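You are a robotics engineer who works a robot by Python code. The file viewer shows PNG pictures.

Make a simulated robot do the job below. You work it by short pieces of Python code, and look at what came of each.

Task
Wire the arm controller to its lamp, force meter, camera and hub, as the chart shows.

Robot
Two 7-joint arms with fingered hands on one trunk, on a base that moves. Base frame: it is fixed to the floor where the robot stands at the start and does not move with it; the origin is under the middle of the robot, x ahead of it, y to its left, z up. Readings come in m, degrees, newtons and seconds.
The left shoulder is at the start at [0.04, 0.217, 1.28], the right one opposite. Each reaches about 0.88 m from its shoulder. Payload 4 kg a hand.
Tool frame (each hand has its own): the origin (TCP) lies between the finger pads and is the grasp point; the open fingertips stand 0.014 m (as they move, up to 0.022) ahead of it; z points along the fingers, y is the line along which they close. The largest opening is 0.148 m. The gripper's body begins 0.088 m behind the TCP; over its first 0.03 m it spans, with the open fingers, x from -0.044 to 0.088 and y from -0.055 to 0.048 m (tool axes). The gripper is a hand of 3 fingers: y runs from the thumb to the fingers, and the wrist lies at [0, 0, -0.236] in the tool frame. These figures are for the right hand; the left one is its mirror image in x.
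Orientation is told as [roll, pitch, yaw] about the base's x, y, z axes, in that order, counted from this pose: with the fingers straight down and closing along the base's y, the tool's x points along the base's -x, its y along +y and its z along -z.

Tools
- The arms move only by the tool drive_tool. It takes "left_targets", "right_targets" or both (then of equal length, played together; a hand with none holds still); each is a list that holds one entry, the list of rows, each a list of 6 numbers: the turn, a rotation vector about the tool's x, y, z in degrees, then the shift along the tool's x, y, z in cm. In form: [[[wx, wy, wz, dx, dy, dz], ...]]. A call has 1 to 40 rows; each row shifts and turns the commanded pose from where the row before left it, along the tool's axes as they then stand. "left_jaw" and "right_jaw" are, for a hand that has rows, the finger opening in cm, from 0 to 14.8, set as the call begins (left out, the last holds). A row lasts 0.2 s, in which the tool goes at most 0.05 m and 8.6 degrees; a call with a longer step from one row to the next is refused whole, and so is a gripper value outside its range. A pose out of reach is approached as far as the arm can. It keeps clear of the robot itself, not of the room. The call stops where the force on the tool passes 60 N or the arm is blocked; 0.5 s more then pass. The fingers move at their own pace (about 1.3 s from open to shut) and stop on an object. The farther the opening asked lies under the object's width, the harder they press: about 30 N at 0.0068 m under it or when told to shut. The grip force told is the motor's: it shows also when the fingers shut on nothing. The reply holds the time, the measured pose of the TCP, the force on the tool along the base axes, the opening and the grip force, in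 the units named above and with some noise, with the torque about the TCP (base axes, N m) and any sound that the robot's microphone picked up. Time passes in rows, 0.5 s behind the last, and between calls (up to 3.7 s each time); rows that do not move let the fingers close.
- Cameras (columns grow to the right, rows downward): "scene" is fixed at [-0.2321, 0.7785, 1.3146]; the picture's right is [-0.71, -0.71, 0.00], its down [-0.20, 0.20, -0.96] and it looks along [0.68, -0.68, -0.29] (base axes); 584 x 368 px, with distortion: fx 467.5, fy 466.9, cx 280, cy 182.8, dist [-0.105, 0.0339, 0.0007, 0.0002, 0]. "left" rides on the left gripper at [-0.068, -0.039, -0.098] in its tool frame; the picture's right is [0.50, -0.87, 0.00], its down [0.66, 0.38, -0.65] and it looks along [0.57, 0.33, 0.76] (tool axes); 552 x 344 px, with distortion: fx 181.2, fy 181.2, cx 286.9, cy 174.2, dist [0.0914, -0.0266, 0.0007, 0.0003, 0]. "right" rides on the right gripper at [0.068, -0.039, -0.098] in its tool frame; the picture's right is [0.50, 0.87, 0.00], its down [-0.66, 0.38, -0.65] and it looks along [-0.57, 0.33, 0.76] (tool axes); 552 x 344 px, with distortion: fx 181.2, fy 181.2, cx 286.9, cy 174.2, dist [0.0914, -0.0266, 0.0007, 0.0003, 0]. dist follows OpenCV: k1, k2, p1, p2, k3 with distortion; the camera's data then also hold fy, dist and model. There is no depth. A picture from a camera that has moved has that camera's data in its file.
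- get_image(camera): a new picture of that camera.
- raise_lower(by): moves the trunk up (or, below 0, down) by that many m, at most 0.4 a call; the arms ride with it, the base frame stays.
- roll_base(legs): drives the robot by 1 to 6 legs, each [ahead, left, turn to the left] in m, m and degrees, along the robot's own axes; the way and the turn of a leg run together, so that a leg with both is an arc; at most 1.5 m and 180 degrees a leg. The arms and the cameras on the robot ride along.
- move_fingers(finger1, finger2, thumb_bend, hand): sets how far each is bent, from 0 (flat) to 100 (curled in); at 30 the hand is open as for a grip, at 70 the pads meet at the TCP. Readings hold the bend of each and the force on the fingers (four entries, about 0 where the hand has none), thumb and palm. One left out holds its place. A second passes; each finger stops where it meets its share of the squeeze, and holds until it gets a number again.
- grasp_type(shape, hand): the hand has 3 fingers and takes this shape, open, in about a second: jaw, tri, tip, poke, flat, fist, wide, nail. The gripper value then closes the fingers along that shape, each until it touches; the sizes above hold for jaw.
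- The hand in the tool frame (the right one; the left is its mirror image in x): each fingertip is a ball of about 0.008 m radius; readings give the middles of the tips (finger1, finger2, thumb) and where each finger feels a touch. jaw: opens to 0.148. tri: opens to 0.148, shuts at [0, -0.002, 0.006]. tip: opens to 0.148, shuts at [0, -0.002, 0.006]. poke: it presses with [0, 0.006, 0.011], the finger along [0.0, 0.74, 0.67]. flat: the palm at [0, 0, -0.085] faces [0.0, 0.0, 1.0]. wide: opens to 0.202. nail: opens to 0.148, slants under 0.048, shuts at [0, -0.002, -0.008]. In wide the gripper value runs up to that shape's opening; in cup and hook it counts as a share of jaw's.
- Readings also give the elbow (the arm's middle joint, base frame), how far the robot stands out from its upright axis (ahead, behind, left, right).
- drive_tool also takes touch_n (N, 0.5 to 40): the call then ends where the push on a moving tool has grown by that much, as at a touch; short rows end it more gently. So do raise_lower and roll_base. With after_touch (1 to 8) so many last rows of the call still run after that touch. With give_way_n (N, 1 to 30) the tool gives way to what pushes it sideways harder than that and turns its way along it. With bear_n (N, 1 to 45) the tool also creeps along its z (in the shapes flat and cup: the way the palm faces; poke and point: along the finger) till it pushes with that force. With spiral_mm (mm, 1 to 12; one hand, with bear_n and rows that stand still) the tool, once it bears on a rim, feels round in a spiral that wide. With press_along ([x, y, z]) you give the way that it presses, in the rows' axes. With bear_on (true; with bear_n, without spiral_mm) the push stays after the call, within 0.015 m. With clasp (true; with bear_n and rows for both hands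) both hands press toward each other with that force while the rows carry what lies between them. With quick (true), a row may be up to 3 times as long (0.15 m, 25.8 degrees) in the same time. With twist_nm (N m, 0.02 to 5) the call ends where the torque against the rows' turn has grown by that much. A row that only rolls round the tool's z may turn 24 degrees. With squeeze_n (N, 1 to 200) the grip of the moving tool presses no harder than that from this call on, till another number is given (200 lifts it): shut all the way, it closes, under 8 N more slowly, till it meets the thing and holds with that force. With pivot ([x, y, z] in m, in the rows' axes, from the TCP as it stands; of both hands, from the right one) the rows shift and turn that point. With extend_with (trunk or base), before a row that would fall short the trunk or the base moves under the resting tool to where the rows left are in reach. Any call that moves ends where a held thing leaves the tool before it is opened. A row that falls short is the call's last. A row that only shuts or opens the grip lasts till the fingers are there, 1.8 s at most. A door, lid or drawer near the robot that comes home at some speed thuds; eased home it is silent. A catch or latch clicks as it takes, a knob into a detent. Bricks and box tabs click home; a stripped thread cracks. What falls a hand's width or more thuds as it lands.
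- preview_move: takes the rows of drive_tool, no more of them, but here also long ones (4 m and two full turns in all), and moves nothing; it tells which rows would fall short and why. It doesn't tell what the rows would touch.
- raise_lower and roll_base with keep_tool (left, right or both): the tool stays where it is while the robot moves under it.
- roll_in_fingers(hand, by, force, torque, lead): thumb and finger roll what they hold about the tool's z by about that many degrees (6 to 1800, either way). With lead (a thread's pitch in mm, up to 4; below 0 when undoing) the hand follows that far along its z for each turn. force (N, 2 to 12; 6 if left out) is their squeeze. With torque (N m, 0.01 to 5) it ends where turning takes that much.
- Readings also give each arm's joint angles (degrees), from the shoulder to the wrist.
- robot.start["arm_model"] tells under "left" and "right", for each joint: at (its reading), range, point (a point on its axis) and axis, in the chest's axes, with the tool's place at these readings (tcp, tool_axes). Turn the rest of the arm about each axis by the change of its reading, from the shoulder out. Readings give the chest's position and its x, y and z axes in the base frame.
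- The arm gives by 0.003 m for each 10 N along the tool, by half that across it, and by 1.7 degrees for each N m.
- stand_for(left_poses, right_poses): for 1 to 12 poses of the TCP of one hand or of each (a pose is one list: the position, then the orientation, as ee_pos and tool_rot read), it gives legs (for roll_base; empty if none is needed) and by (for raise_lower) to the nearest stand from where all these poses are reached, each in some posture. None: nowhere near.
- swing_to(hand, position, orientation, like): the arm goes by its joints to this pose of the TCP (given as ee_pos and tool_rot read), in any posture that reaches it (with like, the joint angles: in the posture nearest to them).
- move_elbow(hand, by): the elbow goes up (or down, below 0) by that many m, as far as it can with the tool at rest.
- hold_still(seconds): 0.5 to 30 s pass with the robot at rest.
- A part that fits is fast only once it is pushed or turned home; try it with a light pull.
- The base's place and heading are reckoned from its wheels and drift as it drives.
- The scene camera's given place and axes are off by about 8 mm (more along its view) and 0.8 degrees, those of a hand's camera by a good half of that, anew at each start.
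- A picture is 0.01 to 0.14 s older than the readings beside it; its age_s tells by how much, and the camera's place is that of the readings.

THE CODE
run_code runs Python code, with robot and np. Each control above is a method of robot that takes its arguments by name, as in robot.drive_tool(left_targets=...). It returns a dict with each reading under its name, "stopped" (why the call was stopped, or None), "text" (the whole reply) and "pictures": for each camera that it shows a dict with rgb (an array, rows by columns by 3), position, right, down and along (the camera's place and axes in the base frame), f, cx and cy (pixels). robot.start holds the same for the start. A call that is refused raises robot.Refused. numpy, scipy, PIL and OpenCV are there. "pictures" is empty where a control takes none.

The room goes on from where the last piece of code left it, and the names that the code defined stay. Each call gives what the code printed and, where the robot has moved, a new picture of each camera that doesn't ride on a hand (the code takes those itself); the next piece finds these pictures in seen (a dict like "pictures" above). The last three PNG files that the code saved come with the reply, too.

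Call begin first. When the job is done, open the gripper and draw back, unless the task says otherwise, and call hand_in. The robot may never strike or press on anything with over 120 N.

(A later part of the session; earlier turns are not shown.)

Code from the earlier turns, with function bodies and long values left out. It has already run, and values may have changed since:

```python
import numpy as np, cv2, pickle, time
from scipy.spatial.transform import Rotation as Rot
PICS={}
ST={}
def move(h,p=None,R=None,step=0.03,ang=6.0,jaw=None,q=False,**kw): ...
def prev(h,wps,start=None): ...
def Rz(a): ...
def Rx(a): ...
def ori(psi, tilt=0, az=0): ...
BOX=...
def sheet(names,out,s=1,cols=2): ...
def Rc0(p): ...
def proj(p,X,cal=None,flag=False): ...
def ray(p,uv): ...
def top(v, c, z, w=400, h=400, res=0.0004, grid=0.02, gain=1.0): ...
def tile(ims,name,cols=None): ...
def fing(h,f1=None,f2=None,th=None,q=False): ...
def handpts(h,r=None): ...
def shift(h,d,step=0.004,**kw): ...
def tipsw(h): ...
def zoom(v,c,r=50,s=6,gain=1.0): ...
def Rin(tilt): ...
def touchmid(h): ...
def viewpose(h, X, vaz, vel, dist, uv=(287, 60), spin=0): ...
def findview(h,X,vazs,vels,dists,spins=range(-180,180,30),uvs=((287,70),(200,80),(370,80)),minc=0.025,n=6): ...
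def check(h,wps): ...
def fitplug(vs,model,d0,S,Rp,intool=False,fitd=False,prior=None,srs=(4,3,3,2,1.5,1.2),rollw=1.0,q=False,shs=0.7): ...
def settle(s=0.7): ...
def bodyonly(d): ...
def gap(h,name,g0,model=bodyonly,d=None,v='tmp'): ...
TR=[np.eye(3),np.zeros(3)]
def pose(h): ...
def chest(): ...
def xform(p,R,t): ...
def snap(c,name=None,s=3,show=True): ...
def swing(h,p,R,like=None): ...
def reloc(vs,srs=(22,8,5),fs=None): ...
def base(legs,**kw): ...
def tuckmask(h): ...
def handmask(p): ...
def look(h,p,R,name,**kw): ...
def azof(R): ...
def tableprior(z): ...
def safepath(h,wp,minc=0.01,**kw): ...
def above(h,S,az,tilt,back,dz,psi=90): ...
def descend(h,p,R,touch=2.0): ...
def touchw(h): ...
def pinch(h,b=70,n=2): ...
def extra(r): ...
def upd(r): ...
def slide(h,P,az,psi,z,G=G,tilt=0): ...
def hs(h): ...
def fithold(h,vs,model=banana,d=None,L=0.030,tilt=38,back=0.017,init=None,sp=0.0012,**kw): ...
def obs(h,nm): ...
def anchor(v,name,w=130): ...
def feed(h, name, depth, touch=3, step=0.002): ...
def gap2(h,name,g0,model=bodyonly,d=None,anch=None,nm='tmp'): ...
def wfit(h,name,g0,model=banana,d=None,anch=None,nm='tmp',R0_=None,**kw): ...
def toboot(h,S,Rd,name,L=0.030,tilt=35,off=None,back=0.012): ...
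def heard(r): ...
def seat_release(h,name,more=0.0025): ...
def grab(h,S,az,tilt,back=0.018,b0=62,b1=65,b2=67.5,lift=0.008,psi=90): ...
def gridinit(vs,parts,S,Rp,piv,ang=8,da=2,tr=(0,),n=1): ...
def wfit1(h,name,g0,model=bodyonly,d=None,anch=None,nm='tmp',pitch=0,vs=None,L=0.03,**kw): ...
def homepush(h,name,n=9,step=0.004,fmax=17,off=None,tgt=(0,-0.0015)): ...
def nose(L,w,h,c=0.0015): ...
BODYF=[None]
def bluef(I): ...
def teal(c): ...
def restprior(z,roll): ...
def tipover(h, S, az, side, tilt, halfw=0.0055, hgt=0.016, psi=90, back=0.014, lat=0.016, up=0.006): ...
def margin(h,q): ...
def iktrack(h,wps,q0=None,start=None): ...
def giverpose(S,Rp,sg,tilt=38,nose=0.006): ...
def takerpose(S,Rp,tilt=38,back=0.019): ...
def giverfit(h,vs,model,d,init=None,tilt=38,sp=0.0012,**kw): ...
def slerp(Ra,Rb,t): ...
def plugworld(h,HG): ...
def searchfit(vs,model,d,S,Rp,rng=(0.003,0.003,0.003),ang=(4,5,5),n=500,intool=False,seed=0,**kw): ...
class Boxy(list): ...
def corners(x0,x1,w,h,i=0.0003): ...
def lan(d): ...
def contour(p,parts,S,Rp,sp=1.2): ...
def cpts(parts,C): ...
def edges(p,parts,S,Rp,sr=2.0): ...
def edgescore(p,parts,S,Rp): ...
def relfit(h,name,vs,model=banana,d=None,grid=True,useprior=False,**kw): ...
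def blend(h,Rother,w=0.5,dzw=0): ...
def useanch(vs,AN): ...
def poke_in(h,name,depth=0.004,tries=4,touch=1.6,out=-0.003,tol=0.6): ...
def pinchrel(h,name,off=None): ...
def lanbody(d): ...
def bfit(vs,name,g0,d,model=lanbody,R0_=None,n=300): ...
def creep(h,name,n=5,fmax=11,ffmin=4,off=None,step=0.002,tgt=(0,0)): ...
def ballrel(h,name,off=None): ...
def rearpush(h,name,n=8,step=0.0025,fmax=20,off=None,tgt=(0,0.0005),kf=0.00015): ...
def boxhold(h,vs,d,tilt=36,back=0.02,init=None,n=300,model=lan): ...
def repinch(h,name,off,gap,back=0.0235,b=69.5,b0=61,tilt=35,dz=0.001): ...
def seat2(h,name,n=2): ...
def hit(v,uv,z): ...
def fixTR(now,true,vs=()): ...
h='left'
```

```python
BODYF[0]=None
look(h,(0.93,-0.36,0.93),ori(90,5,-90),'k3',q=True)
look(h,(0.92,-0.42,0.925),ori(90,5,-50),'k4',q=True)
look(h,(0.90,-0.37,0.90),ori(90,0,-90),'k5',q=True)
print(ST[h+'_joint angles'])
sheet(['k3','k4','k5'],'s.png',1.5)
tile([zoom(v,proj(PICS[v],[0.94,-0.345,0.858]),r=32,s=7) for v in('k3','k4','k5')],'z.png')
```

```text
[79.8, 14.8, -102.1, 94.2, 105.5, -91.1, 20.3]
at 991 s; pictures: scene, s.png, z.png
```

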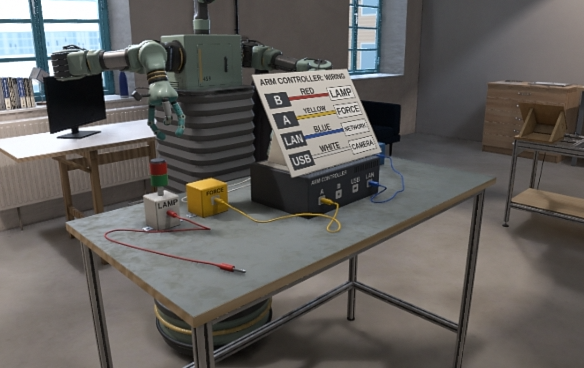

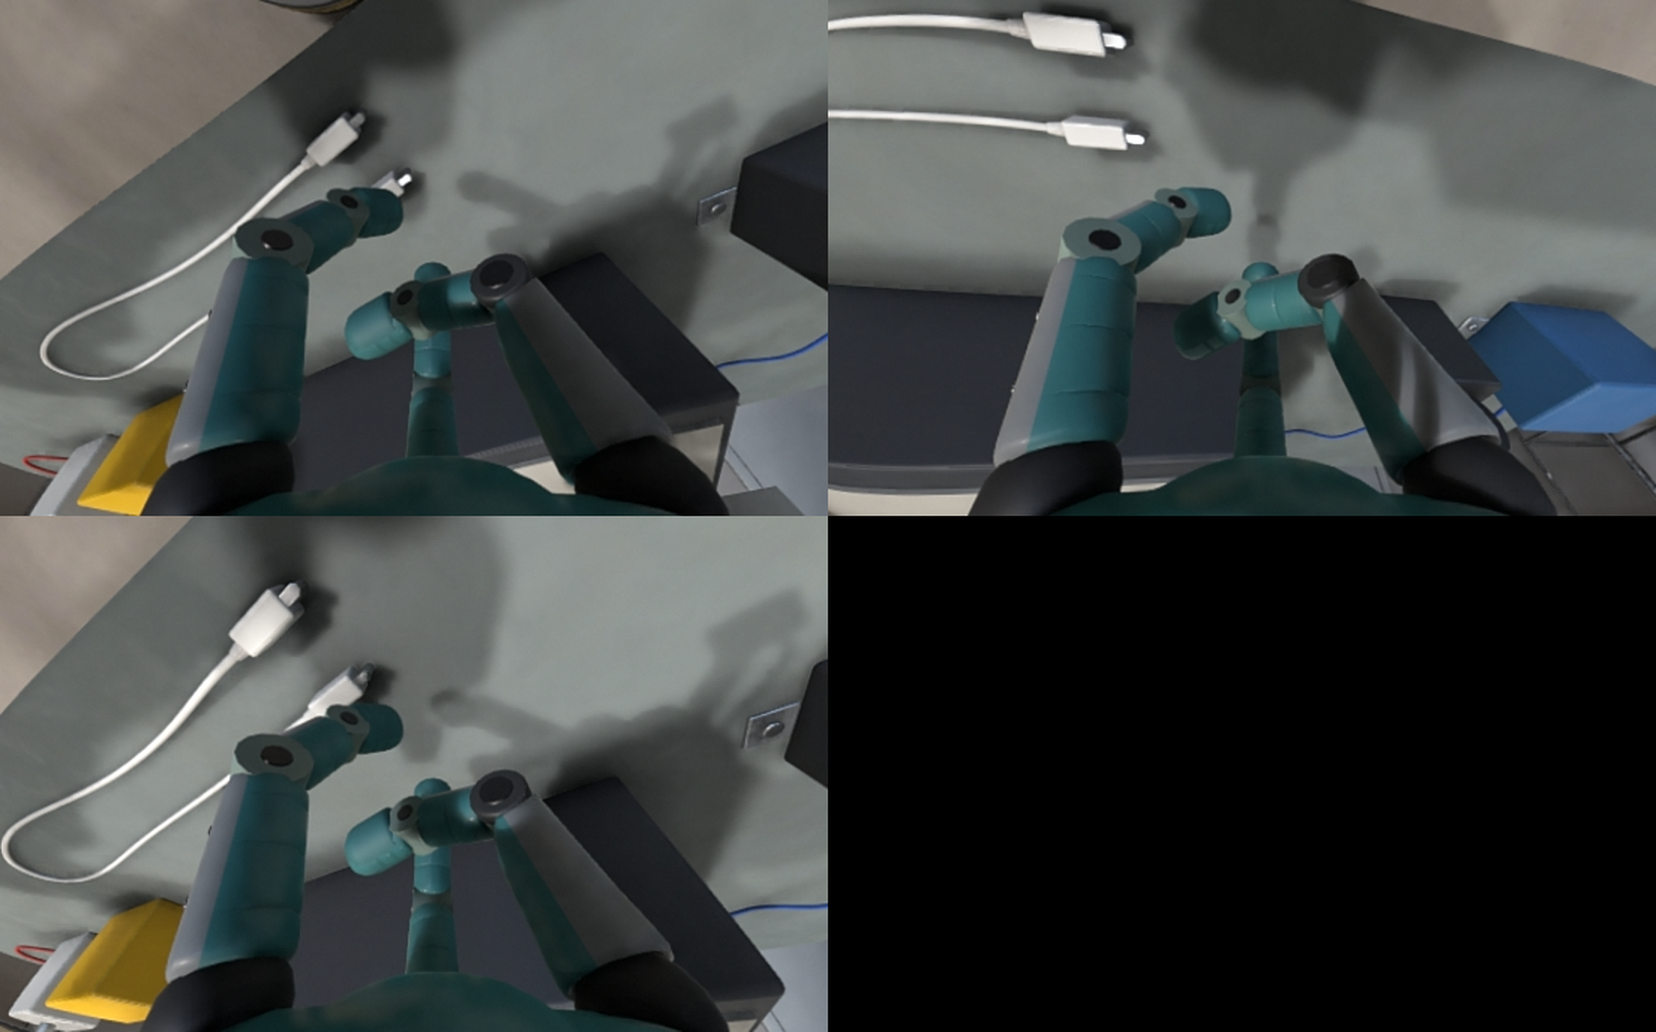

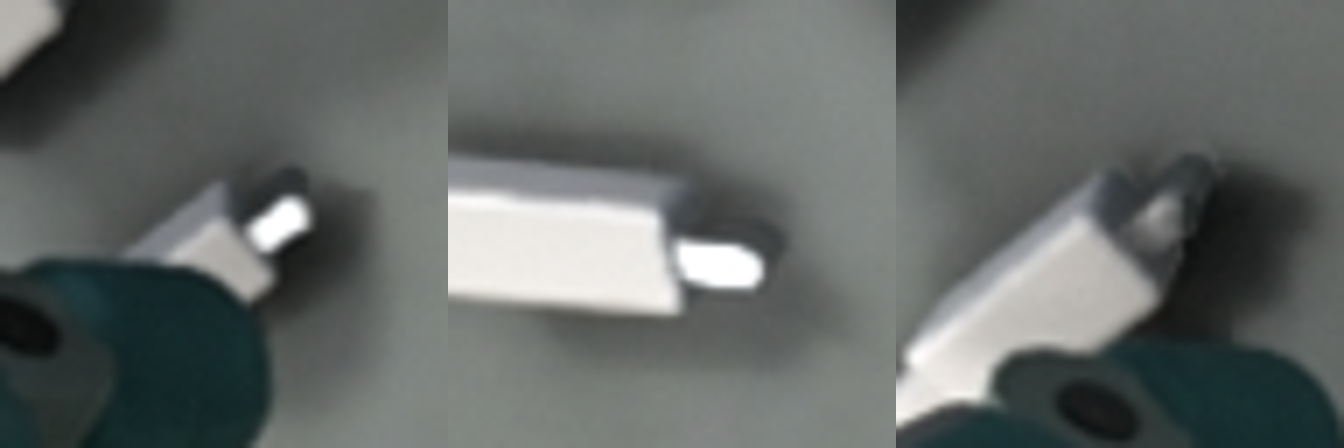

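```python
DU=np.array([.0295,.0153,.0118,.009,.012,.0044])
Wi,Ri,du=fitplug(['k0','k1','k2','k4'],lan,DU,np.array([0.9385,-0.3485,0.8577]),Rz(-87)@Rx(90),fitd=True,prior=restprior(0.8577,1),rollw=0.2)
import shutil;shutil.copy('fit.png','fit1.png')
Wo,Ro,du2=fitplug(['k0','k3','k4','k5'],lan,DU,np.array([0.978,-0.345,0.8577]),Rz(-87)@Rx(90),fitd=True,prior=restprior(0.8577,1),rollw=0.2)
print(azof(Ri),azof(Ro))
```

```text
S [ 938.5 -347.8  857.9] dir [ 0.0928 -0.9957  0.001 ] d [29.6 14.8 11.9  8.8 11.9  4.9] n [97, 92, 115, 141] med px 0.13 sd [0.28 0.25 0.48 0.61 0.21 0.49] shift [[-0.3, -0.3], [0.5, -0.0], [-0.1, -0.2], [-0.9, 0.3]]
S [ 978.3 -343.5  857.9] dir [ 0.0922 -0.9957  0.0012] d [29.6 15.3 12.4  9.2 14.4  4.9] n [80, 101, 156, 135] med px 0.14 sd [0.2  0.28 0.46 0.26 0.13 0.45] shift [[-0.0, -0.6], [1.7, 0.3], [-0.2, 0.4], [-1.0, -0.5]]
-84.67756693398098 -84.7117372864968
at 991 s; pictures: fit1.png, fit.png
```

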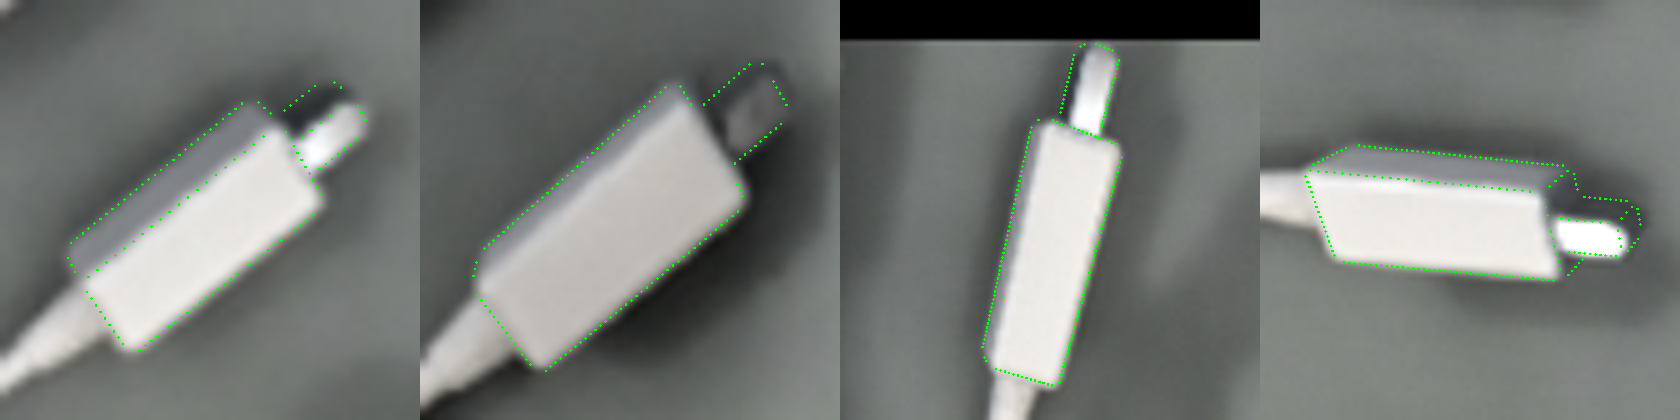

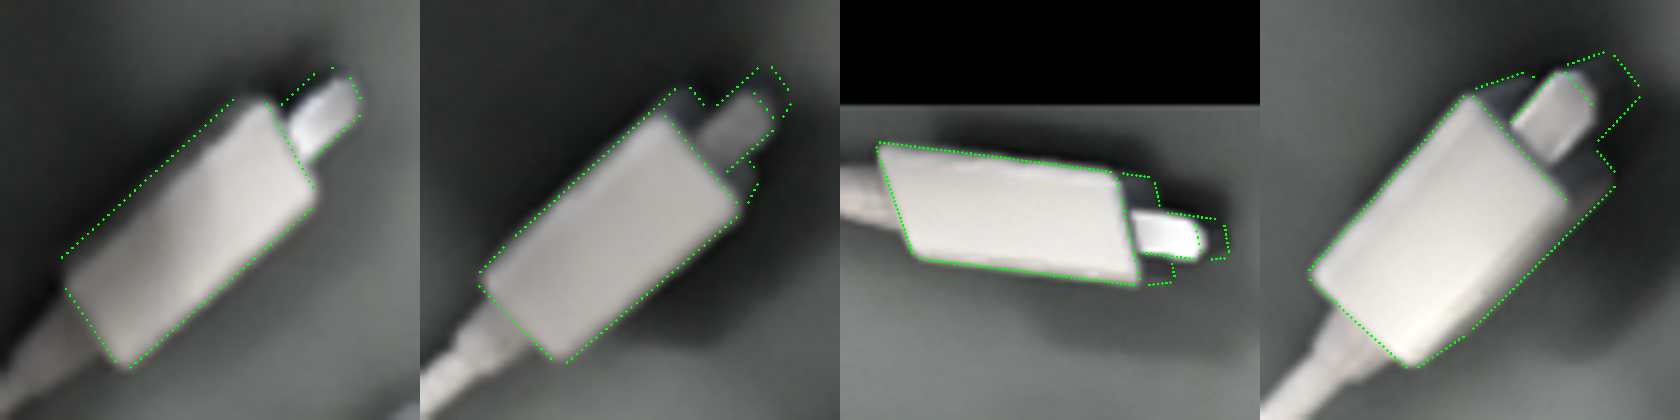

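```python
DU=np.array([.0296,.0153,.012,.0093,.012,.0046])
p,R=above(h,Wi,-84.7,15,0.016,0.03)
fing(h,62,62,q=True)
safepath(h,[(pose(h)[0]+[0,0,0.015],pose(h)[1]),(p,R)],minc=0.01)
grab(h,Wi,-84.7,15,back=0.016,b0=62,b1=65.5,b2=68.5,lift=0.012)
snap(h,'k6',show=False);sheet(['k6'],'s.png',1.5,1)
```

```text
hand ('table', 0.031) arm ('chart', 0.071) other arm 0.213 ik err 0.0001 q [  84.   -1. -111.   86.  117. -100.   36.]
left t 992.8 pos [ 0.9648 -0.3314  0.8987] rpy [-14.8, 0.1, 5.7] F [0.2, -0.9, 0.0] T [-0.01, -0.02, 0.0] open 0.0359 g 0.1 | stopped: None
  >> ['stopped in row 8 (left hand): the force on the tool changed by as much as was asked; the commanded pose now li']
down err [ 0.8 -0.3  3.4] tips z [0.8627 0.8639] F [0.33, 0.15, -0.02] ff [0.0, 0.0, 0.0]
  >> ['stopped in row 6 (left hand): the force on the tool changed by as much as was asked; the commanded pose now li']
  ff [0.0, 1.2] bend [65.0, 65.0] tips [[-15.0, 8.1, 6.0], [15.0, 8.8, 5.6]] touch [None, [10.9, 12.0, 14.5]] sep None z [None, 0.8522] F [-0.1, 0.5, 0.5]
  ff [11.4, 6.7] bend [63.0, 69.0] tips [[-17.9, 10.6, 6.8], [5.8, 10.4, 5.2]] touch [[-12.8, 11.2, 9.8], [0.6, 10.5, 5.5]] sep 14.1 z [0.856, 0.8603] F [-0.8, -1.8, 4.6]
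  >> ['stopped in row 6 (left hand): the held thing left the tool; the commanded pose is now the measured one']
  ff [3.8, 5.1] bend [64.0, 68.0] tips [[-11.7, 15.3, 8.9], [9.9, 6.3, 5.8]] touch [[-6.0, 13.1, 9.2], [4.8, 7.6, 7.6]] sep 12.2 z [0.8629, 0.8659] F [-0.5, -0.9, 3.3]
at 1004 s; pictures: scene, s.png
```

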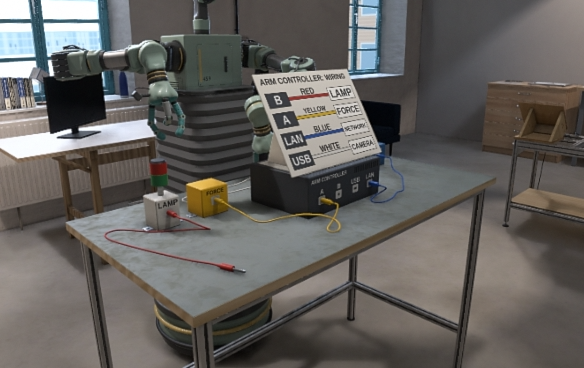

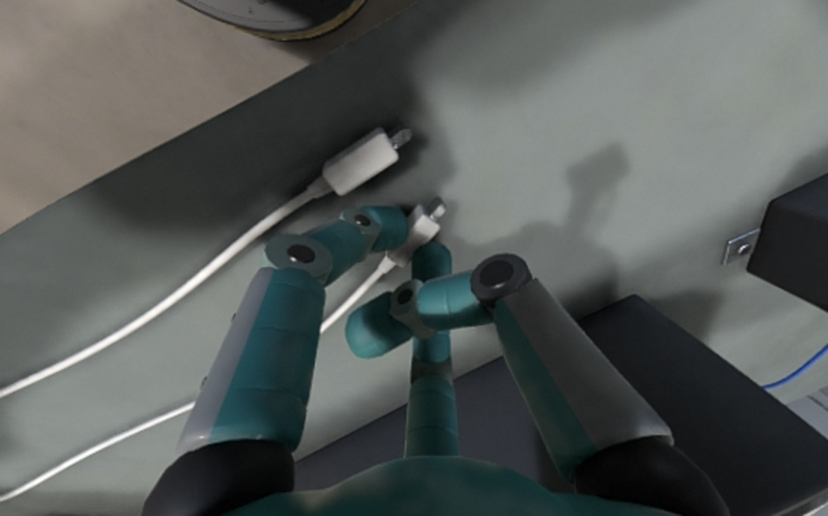

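```python
print(tipsw(h),pose(h)[0])
fing(h,62,62);shift(h,[0,0,0.025],step=0.005,q=True);settle(0.5)
snap(h,'k7',show=False)
look(h,pose(h)[0]+[-0.03,0.02,0.01],pose(h)[1],'k8',q=True)
sheet(['k7','k8'],'s.png',1.5)
tile([top(v,(0.955,-0.33),0.858,400,400,0.0003,gain=1.0) for v in('k7','k8')],'t.png')
```

```text
[[ 0.9489 -0.3252  0.8626]
 [ 0.9281 -0.335   0.8679]
 [ 0.9357 -0.3019  0.9049]] [ 0.9383 -0.3387  0.8752]
bend [62.0, 62.0, 99.0] tips [[-19.5, 12.1, 6.9], [20.3, 12.4, 6.2], [-0.8, 27.9, -38.3]] ff [0.1, 0.0, 0.1, 0.0, 0.1, 0.0] g 0.1 F [0.0, -0.5, 0.7] None
at 1008 s; pictures: scene, s.png, t.png
```

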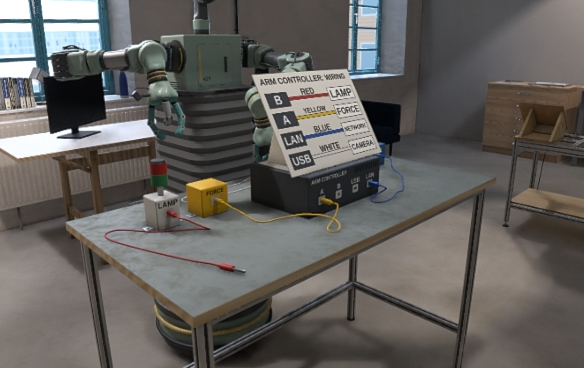

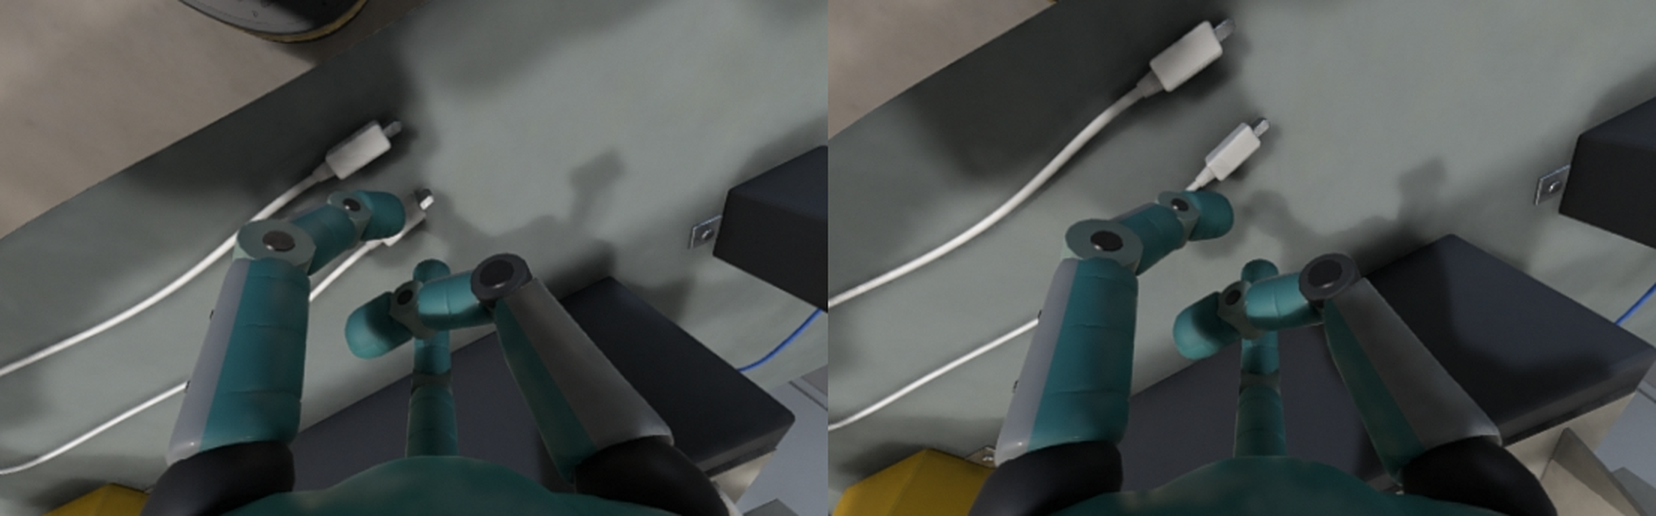

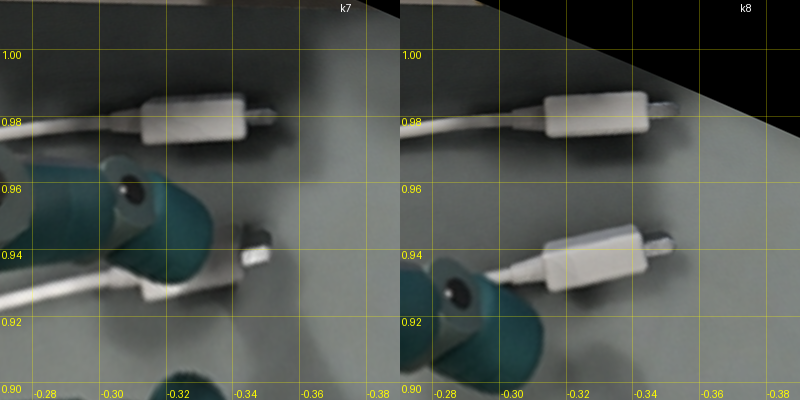

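```python
Wi,Ri,_=searchfit(['k8'],lan,DU,np.array([0.940,-0.343,0.8577]),Rz(-78)@Rx(90),rng=(0.003,0.003,0.0003),ang=(1,4,1),n=200,prior=restprior(0.8577,1))
azi=azof(Ri);print(Wi,azi)
def boxgrab(h,S,az,tilt,back=0.016,b0=63.5,b2=68.5,lift=0.012,psi=90):
    p,R=above(h,S,az,tilt,back,0.0,psi)
    if abs(ST[h+'_bend'][0]-b0)>0.6: fing(h,b0,b0,q=True)
    descend(h,p,R,touch=2.0)
    for i in range(3):
        if ST[h+'_mean force'][2]<0.9 and max(ST[h+'_finger forces'][:2])<0.5: break
        shift(h,[0,0,0.0013],step=0.002,q=True);settle(0.5)
    print('tips z',tipsw(h)[:2,2],'off',((pose(h)[0]-p)*1000).round(1))
    fing(h,b2,b2,q=True);hs(h)
    shift(h,[0,0,lift],step=0.002,q=True);settle(0.5);hs(h)
p,R=above(h,Wi,azi,20,0.016,0.03)
safepath(h,[(p,R)],minc=0.01)
boxgrab(h,Wi,azi,20)
snap(h,'k9',show=False);sheet(['k9'],'s.png',1.5,1)
```

```text
S [ 941.1 -342.6  857.6] dir [ 0.2147 -0.9767 -0.0004] d [29.6 15.3 12.   9.3 12.   4.6] n [131] med px 0.12 sd [0.13 0.15 0.45 0.44 0.31 0.56] shift [[-0.0, -0.0]]
[ 0.9411 -0.3426  0.8576] -77.60184173402817
hand ('table', 0.03) arm ('chart', 0.074) other arm 0.191 ik err 0.0001 q [  85.   -5. -114.   79.  125. -103.   40.]
left t 1009.5 pos [ 0.9653 -0.3277  0.8986] rpy [-20.0, 0.0, 13.0] F [1.3, 0.3, 0.0] T [0.01, 0.03, 0.01] open 0.0358 g 0.1 | stopped: None
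  >> ['stopped in row 10 (left hand): the force on the tool changed by as much as was asked; the commanded pose now l']
down err [-1.1  1.3  0.6] tips z [0.8607 0.8595] F [0.02, -0.28, 0.6] ff [0.1, 0.1, 0.0]
tips z [0.8607 0.8595] off [-1.1  1.3  0.6]
  ff [7.7, 7.6] bend [68.0, 68.0] tips [[-10.6, 4.5, 5.4], [12.1, 5.6, 5.0]] touch [[-5.7, 5.6, 6.2], [6.3, 6.0, 5.1]] sep 12.1 z [0.8613, 0.8623] F [-0.3, -0.4, -0.4]
  ff [7.5, 7.7] bend [68.0, 68.0] tips [[-10.6, 4.5, 5.4], [12.1, 5.6, 5.0]] touch [[-6.2, 5.7, 4.7], [5.6, 6.8, 5.4]] sep 11.9 z [0.8743, 0.8733] F [-1.1, 0.5, 0.1]
at 1019 s; pictures: scene, fit.png, s.png
```

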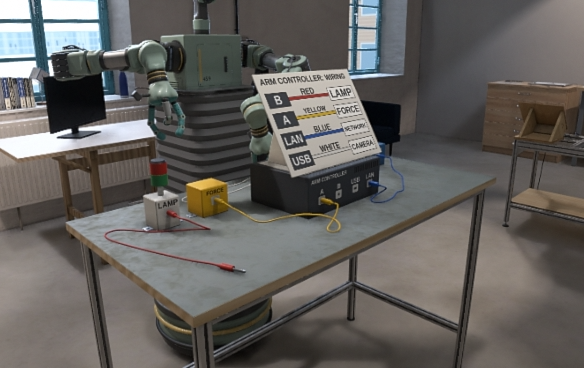

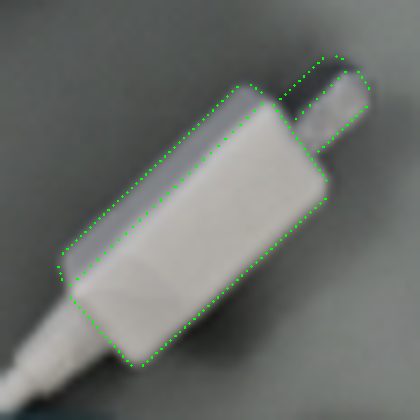

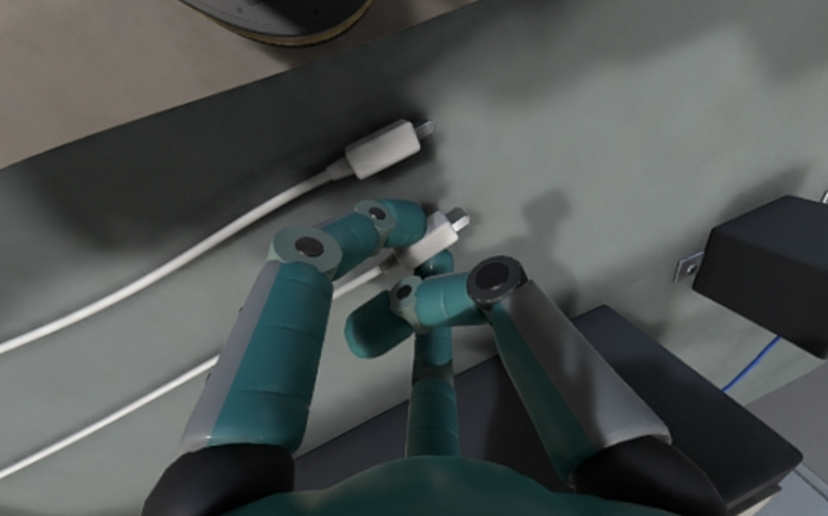

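```python
def rollori(az,roll,tilt): return Rz(az)@Rx(roll)@ori(90,tilt,0)
safepath(h,[(pose(h)[0]+[-0.005,-0.01,0.025],pose(h)[1]),((0.89,-0.45,0.93),rollori(-105,0,20))],minc=0.01,step=0.015)
safepath('right',[((0.93,-0.12,1.02),ori(90,10,-180)),((0.93,-0.20,0.96),ori(90,10,-180))],minc=0.02);settle(0.5)
snap('right','m0',show=False)
wp=[((0.88,-0.46,0.96),rollori(-110,-45,20)),((0.87,-0.47,0.975),rollori(-115,-95,20))]
print(iktrack(h,wp));print(check(h,wp));prev(h,wp)
sheet(['m0'],'s.png',1.5,1)
```

```text
hand ('table', 0.019) arm ('chart', 0.084) other arm 0.191 ik err 0.0002 q [  88.   14. -111.   97.  112. -106.   15.]
left t 1021.1 pos [ 0.9201 -0.4452  0.9312] rpy [-19.9, -0.1, -14.6] F [-0.4, -0.4, -0.1] T [-0.01, -0.01, 0.0] open 0.0355 g 8.1 | stopped: None
hand ('table', 0.094) arm ('rib', 0.146) other arm 0.065 ik err 0.0002 q [  74.   39.  -87.  121.  101. -108.  -65.]
right t 1023.9 pos [ 0.9546 -0.1948  0.961 ] rpy [-9.9, 0.0, -89.6] F [0.4, 0.2, 0.1] T [0.03, 0.0, 0.03] open 0.0375 g 0.2 | stopped: None
(array([  65.8071,   24.2649, -134.1747,  116.0677,   14.9813, -145.7688,   91.6818]), 12.825336833721337, np.float64(2.0498937815693988e-05))
hand ('table', 0.025) arm ('table', 0.08) other arm 0.069 ik err 0.0 q [  66.   24. -134.  116.   15. -145.   91.]
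(0.025, np.float64(1.216717553400142e-05))
every row is in reach
left fingertips at the last pose, as now bent (base frame): [[0.892, -0.46, 0.967], [0.894, -0.46, 0.989], [0.938, -0.441, 0.975]]
at 1025 s; pictures: scene, s.png
```

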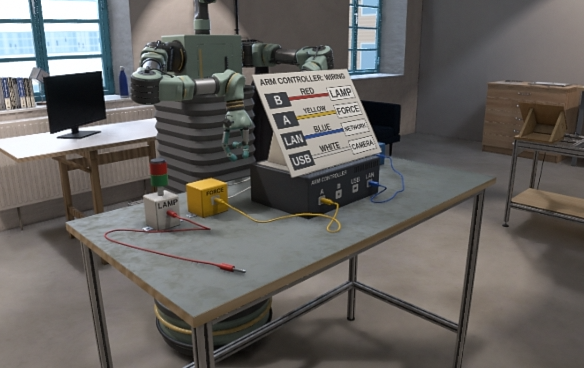

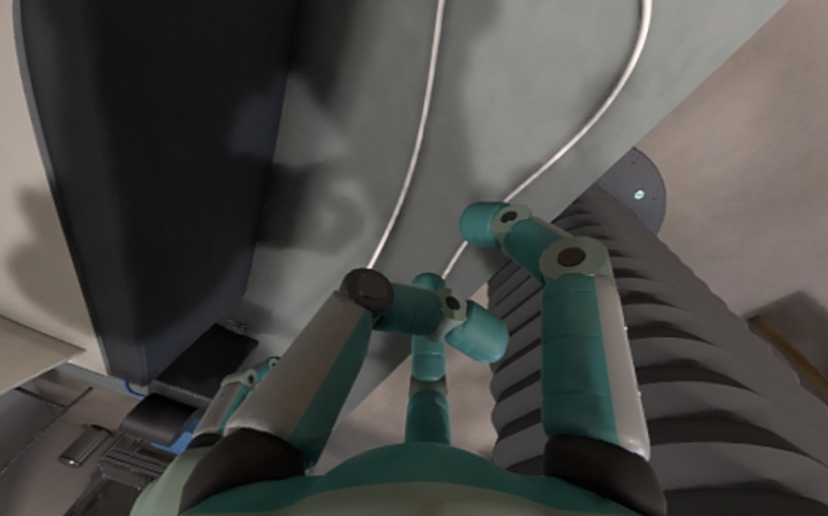

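```python
out=findview('right',np.array([0.978,-0.33,0.858]),(-90,-70,-50,-30),(35,50,65),(0.18,0.22,0.26),minc=0.035,n=6)
```

```text
(-90, 35, 0.18, -180, (200, 80), np.float64(0.088), np.float64(0.078), array([ 57.,  39., -75., 106., 130., -81., -83.])) [ 1.019 -0.31   0.948] [  40.  -27. -119.]
(-90, 35, 0.18, 150, (200, 80), np.float64(0.067), np.float64(0.107), array([ 53.,  42., -75., 121., 109., -82., -94.])) [ 1.044 -0.294  0.924] [ 12. -33. -87.]
(-70, 35, 0.18, -180, (287, 70), np.float64(0.075), np.float64(0.058), array([ 55.,  38., -70., 105., 120., -78., -96.])) [ 0.973 -0.318  0.947] [  24.  -38. -106.]
(-90, 35, 0.18, -150, (370, 80), np.float64(0.059), np.float64(0.056), array([ 52.,  41., -71., 116.,  79., -70., -30.])) [ 0.91  -0.294  0.927] [  24.  -28. -158.]
(-90, 35, 0.18, -120, (287, 70), np.float64(0.059), np.float64(0.086), array([ 55.,  39., -74.,  92., 127., -68., -44.])) [ 0.921 -0.298  0.919] [  50.    4. -171.]
(-90, 35, 0.18, -150, (287, 70), np.float64(0.078), np.float64(0.045), array([ 53.,  41., -70., 106., 113., -67., -57.])) [ 0.945 -0.311  0.939] [  42.  -19. -153.]
at 1025 s; pictures: none, as the robot has not moved
```

```python
X=np.array([0.978,-0.33,0.858])
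p,R=viewpose('right',X,-80,38,0.24,(260,75),180)
safepath('right',[(p,R)],minc=0.02);settle(0.5);snap('right','m0',show=False)
safepath(h,wp[:1],minc=0.01,step=0.015,ang=4);settle(0.5);snap('right','m1',show=False);hs(h)
safepath(h,wp[1:],minc=0.01,step=0.015,ang=4);settle(1.0);snap('right','m2',show=False);hs(h)
tile([zoom(v,proj(PICS[v],X),r=35,s=6) for v in('m0','m1','m2')],'z.png')
sheet(['m0','m2'],'s.png',1.5)
```

```text
hand ('table', 0.096) arm ('rib', 0.103) other arm 0.07 ik err 0.0 q [ 60.  44. -71. 111. 125. -83. -85.]
right t 1026.9 pos [ 1.0076 -0.2664  0.9805] rpy [26.5, -31.4, -112.2] F [-0.9, -0.2, -0.1] T [0.0, -0.01, -0.01] open 0.0373 g 0.0 | stopped: None
hand ('ctrl', 0.063) arm ('chart', 0.102) other arm 0.077 ik err 0.0 q [  86.   21. -122.  128.   65. -119.   60.]
left t 1031.0 pos [ 0.9066 -0.4569  0.9605] rpy [-19.9, 45.2, -19.8] F [-0.4, 0.1, -0.5] T [-0.01, -0.02, 0.02] open 0.0356 g 7.7 | stopped: None
  ff [7.8, 7.7] bend [68.0, 67.0] tips [[-10.6, 4.5, 5.4], [11.4, 5.7, 5.2]] touch [[-5.5, 5.2, 4.7], [5.6, 6.3, 5.2]] sep 11.2 z [0.952, 0.9593] F [-0.5, 0.1, -0.5]
hand ('table', 0.025) arm ('table', 0.08) other arm 0.106 ik err 0.0 q [  65.   25. -133.  116.   12. -143.   89.]
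left t 1034.8 pos [ 0.899  -0.4639  0.9765] rpy [158.8, 85.3, 154.6] F [0.2, 0.6, -0.9] T [-0.03, 0.03, 0.03] open 0.0356 g 7.6 | stopped: None
  ff [8.0, 7.7] bend [68.0, 67.0] tips [[-10.6, 4.5, 5.4], [11.5, 6.5, 4.9]] touch [[-5.7, 6.5, 5.5], [5.6, 6.1, 5.5]] sep 11.3 z [0.9713, 0.9826] F [0.4, 0.7, -0.3]
at 1036 s; pictures: scene, z.png, s.png
```

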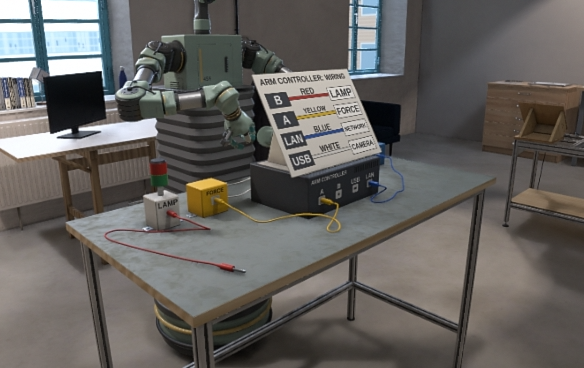

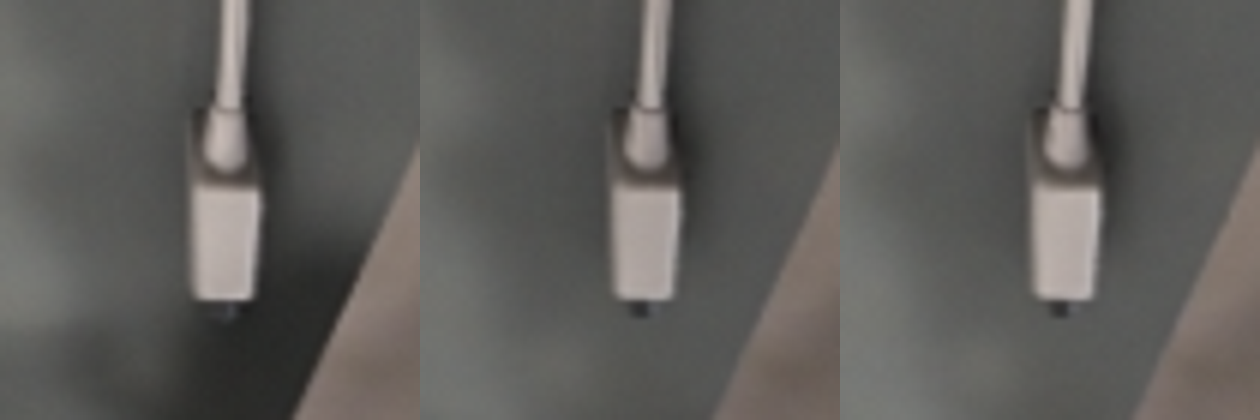

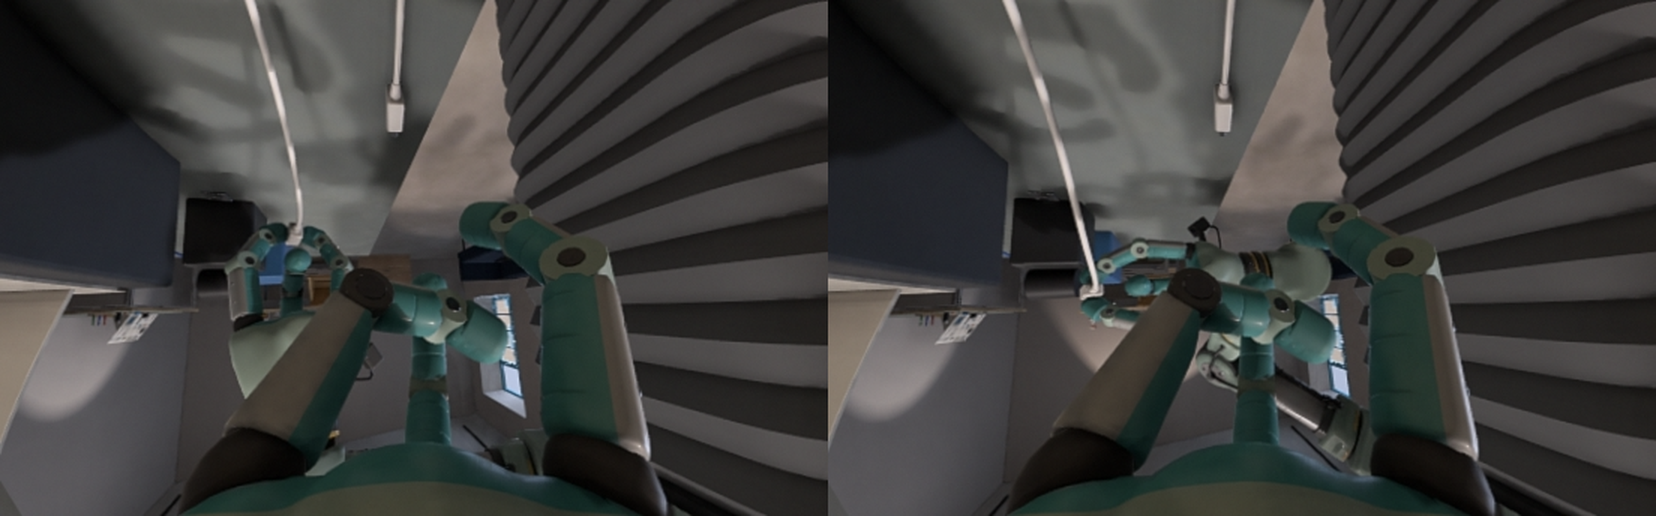

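```python
Rr=rollori(-115,-52,20);Gp=touchmid(h)
pp=np.array([0.92,-0.48,0.870])-Rr@Gp
for dz in(0.0,0.005,0.01):
    H=handpts(h);P=H[:,:3]@Rr.T+pp+[0,0,dz];print(dz,((P[:,2]-H[:,3]-0.85)*1000).round(0)[[0,1,2,3,4,6,7,8,9,-5,-1]],P[-1,:2].round(3))
wp=[(pp+[-0.01,0,0.05],Rr),(pp+[0,0,0.02],Rr)]
safepath(h,wp,minc=0.005,step=0.015,ang=4)
r=shift(h,[0,0,-0.026],step=0.002,touch_n=2,q=True);settle(0.5);hs(h);print(tipsw(h))
snap('right','m3',show=False);snap('left','m4',show=False);sheet(['m3','m4'],'s.png',1.5)
tile([zoom(v,proj(PICS[v],tipsw(h)[:2].mean(0)),r=35,s=8,gain=1.3) for v in('m3','m4')],'z.png')
```

```text
0.0 [ 4.  3.  2.  0. 16. 21. 35. 49. 63. 47. 18.] [ 1.041 -0.542]
0.005 [ 9.  8.  7.  5. 21. 26. 40. 54. 68. 52. 23.] [ 1.041 -0.542]
0.01 [14. 13. 12. 10. 26. 31. 45. 59. 73. 57. 28.] [ 1.041 -0.542]
hand ('table', 0.02) arm ('table', 0.095) other arm 0.129 ik err 0.0 q [  67.   30. -124.  130.   38. -123.   57.]
left t 1039.1 pos [ 0.9509 -0.4818  0.8938] rpy [-20.4, 52.0, -24.7] F [-0.3, 0.4, 0.0] T [-0.01, -0.03, -0.02] open 0.0353 g 7.7 | stopped: None
  >> ['stopped in row 11 (left hand): the force on the tool changed by as much as was asked; the commanded pose now l']
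  ff [4.7, 3.3] bend [66.0, 67.0] tips [[-12.1, 7.4, 6.5], [12.2, 5.1, 6.5]] touch [[-6.5, 6.1, 7.4], [5.7, 6.1, 5.8]] sep 12.3 z [0.8671, 0.8776] F [-0.5, -0.1, 1.9]
[[ 0.9248 -0.485   0.8629]
 [ 0.9109 -0.4809  0.8825]
 [ 0.9575 -0.4618  0.8936]]
at 1042 s; pictures: scene, s.png, z.png
```

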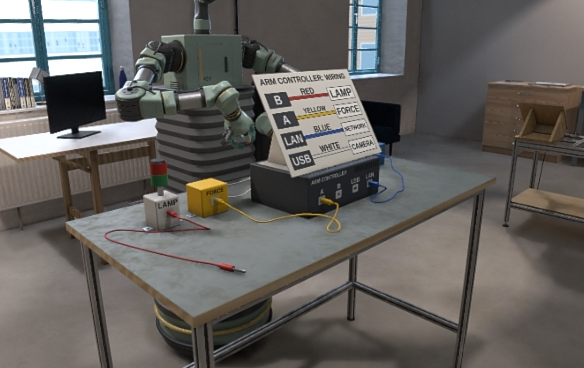

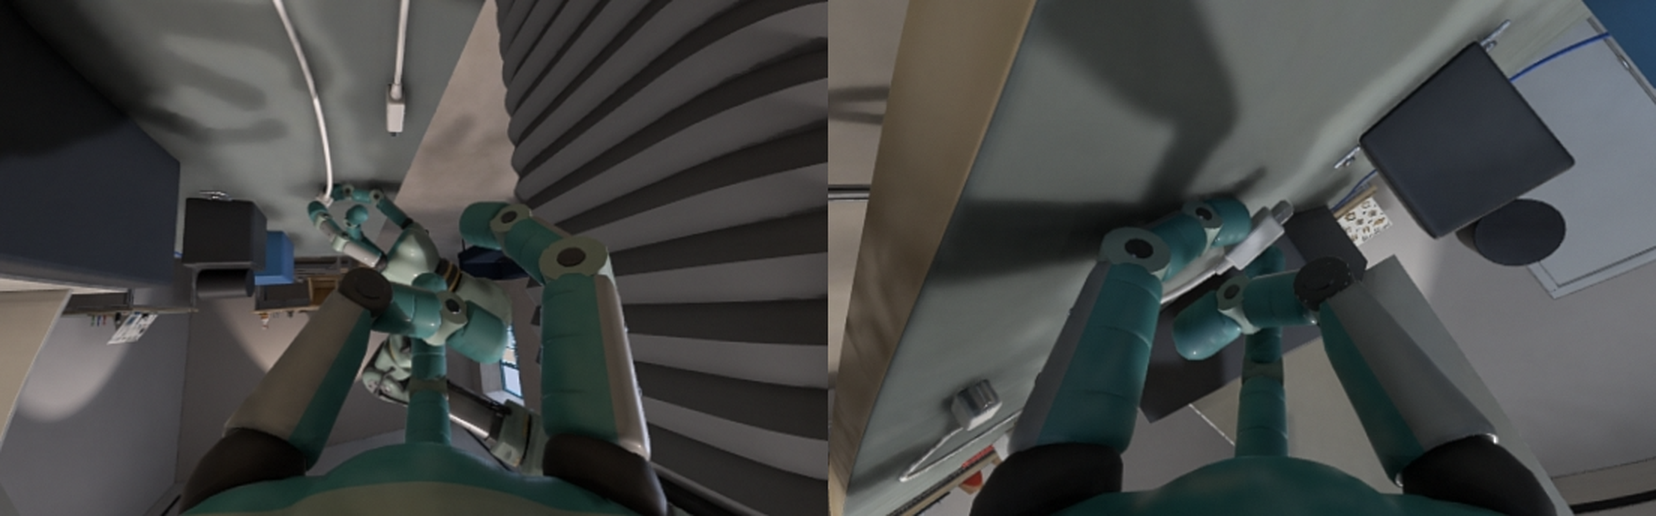

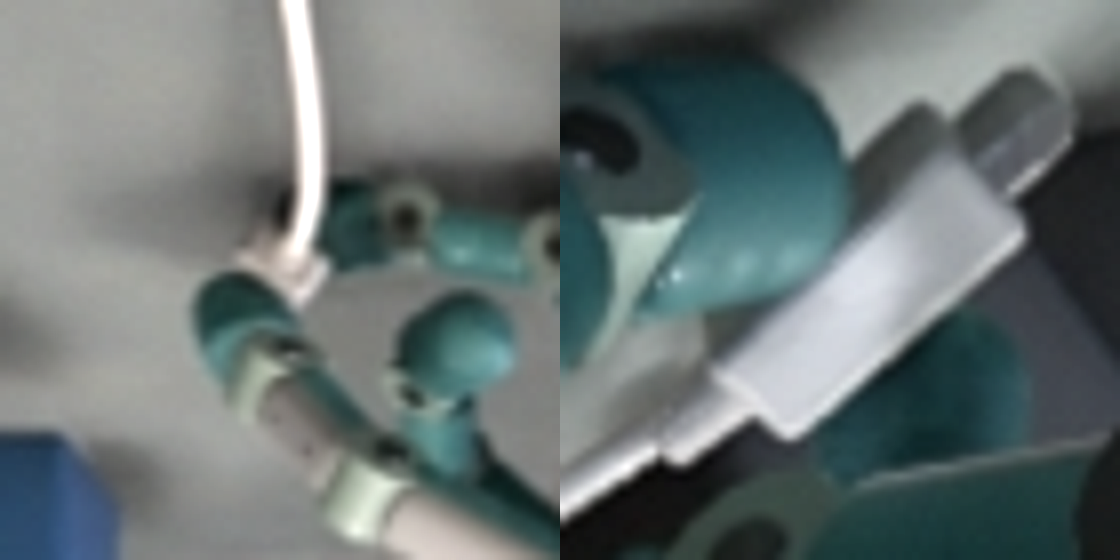

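```python
def sidehold(h,vs,d,tilt=20,back=0.016,init=None,n=300):
    Gp=touchmid(h)
    S,Rp=(Gp+Rin(tilt)[:,0]*back-Rin(tilt)[:,2]*0.003,Rin(tilt)@Rx(90)) if init is None else init[:2]
    pr=lambda S,R:np.r_[(R.T@(Gp-S))[2]/0.0007,(R.T@(Gp-S))[1]/0.005]
    S,Rp,_=searchfit(vs,lan,d,S,Rp,rng=(0.004,0.003,0.001),ang=(5,4,8),n=n,intool=True,prior=pr)
    print('pinch',(Rp.T@(Gp-S)*1000).round(1),'vs nominal',Rot.from_matrix((Rin(tilt)@Rx(90)).T@Rp).as_euler('xyz',degrees=True).round(1));return S,Rp
PICS['m3']['held']=pose(h)
HS=sidehold(h,['m4'],DU)
t,R=pose(h);C=corners(-DU[0],0,DU[1],DU[2])@(R@HS[1]).T+t+R@HS[0];print(C[:,2]-0.85);print(R@HS[1])
```

```text
S [-2.3 -9.  12.1] dir [-0.1511 -0.9451  0.2897] d [29.6 15.3 12.   9.3 12.   4.6] n [112] med px 0.14 sd [0.37 0.23 0.6  0.91 0.97 1.98] shift [[0.0, 0.0]]
pinch [-16.1   0.9  -0.4] vs nominal [-6.   8.7  3. ]
[0.0147 0.0243 0.0224 0.0321 0.0122 0.0218 0.02   0.0296]
[[-0.2957  0.7954 -0.5291]
 [-0.9515 -0.2942  0.0896]
 [-0.0844  0.5299  0.8438]]
at 1042 s; pictures: fit.png
```

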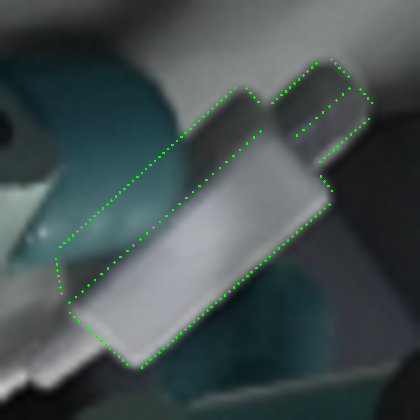

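```python
shift(h,[0,0,0.005],step=0.003,q=True)
Rr=rollori(-115,-29,20);t,R=pose(h);Gp=touchmid(h);c=t+R@Gp
move(h,c-Rr@Gp+[0,0,-0.004],Rr,step=0.003,ang=3,q=True);settle(0.5);hs(h)
r=shift(h,[0,0,-0.014],step=0.0015,touch_n=1.5,q=True);settle(0.5);hs(h);print(tipsw(h))
shift(h,[0,0,0.0015],step=0.002,q=True);settle(0.5)
snap('right','m5',show=False);snap('left','m6',show=False)
fing(h,64.5,None);settle(0.5);hs(h);print(tipsw(h))
snap('right','m7',show=False);snap('left','m8',show=False)
tile([zoom(v,proj(PICS[v],tipsw(h)[:2].mean(0)),r=30 if v in('m5','m7') else 40,s=8 if v in('m5','m7') else 6,gain=1.3) for v in('m5','m6','m7','m8')],'z.png',2)
```

```text
>> ['stopped in row 2 (left hand): the held thing left the tool; the commanded pose is now the measured one']
  ff [0.0, 0.0] bend [68.0, 68.0] tips [[-9.4, 5.2, 5.8], [9.5, 6.1, 6.7]] touch None sep None z [None, None] F [-0.2, 0.2, 0.7]
  >> ['stopped in row 7 (left hand): the force on the tool changed by as much as was asked; the commanded pose now li']
  ff [2.3, 0.0] bend [67.0, 68.0] tips [[-11.4, 6.8, 5.7], [9.5, 6.1, 6.7]] touch [[-32.5, 16.6, -3.1], None] sep None z [0.8493, None] F [-1.5, 0.0, 1.5]
[[ 0.9262 -0.4833  0.8629]
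 [ 0.9135 -0.4785  0.8788]
 [ 0.9607 -0.4597  0.8939]]
bend [63.0, 68.0, 100.0] tips [[-17.0, 10.1, 7.2], [9.5, 6.1, 6.7], [-0.9, 28.7, -37.9]] ff [10.5, 0.1, 0.0, 0.0, 0.0, 0.0] g 5.2 F [-2.9, -2.5, 10.9] None
  ff [7.6, 0.0] bend [64.0, 68.0] tips [[-15.3, 9.3, 6.8], [9.5, 6.1, 6.7]] touch [[-36.2, 18.9, -3.9], None] sep None z [0.8495, None] F [-1.8, -1.3, 8.6]
[[ 0.9262 -0.4824  0.8618]
 [ 0.9119 -0.479   0.882 ]
 [ 0.9568 -0.4599  0.896 ]]
at 1052 s; pictures: scene, z.png
```

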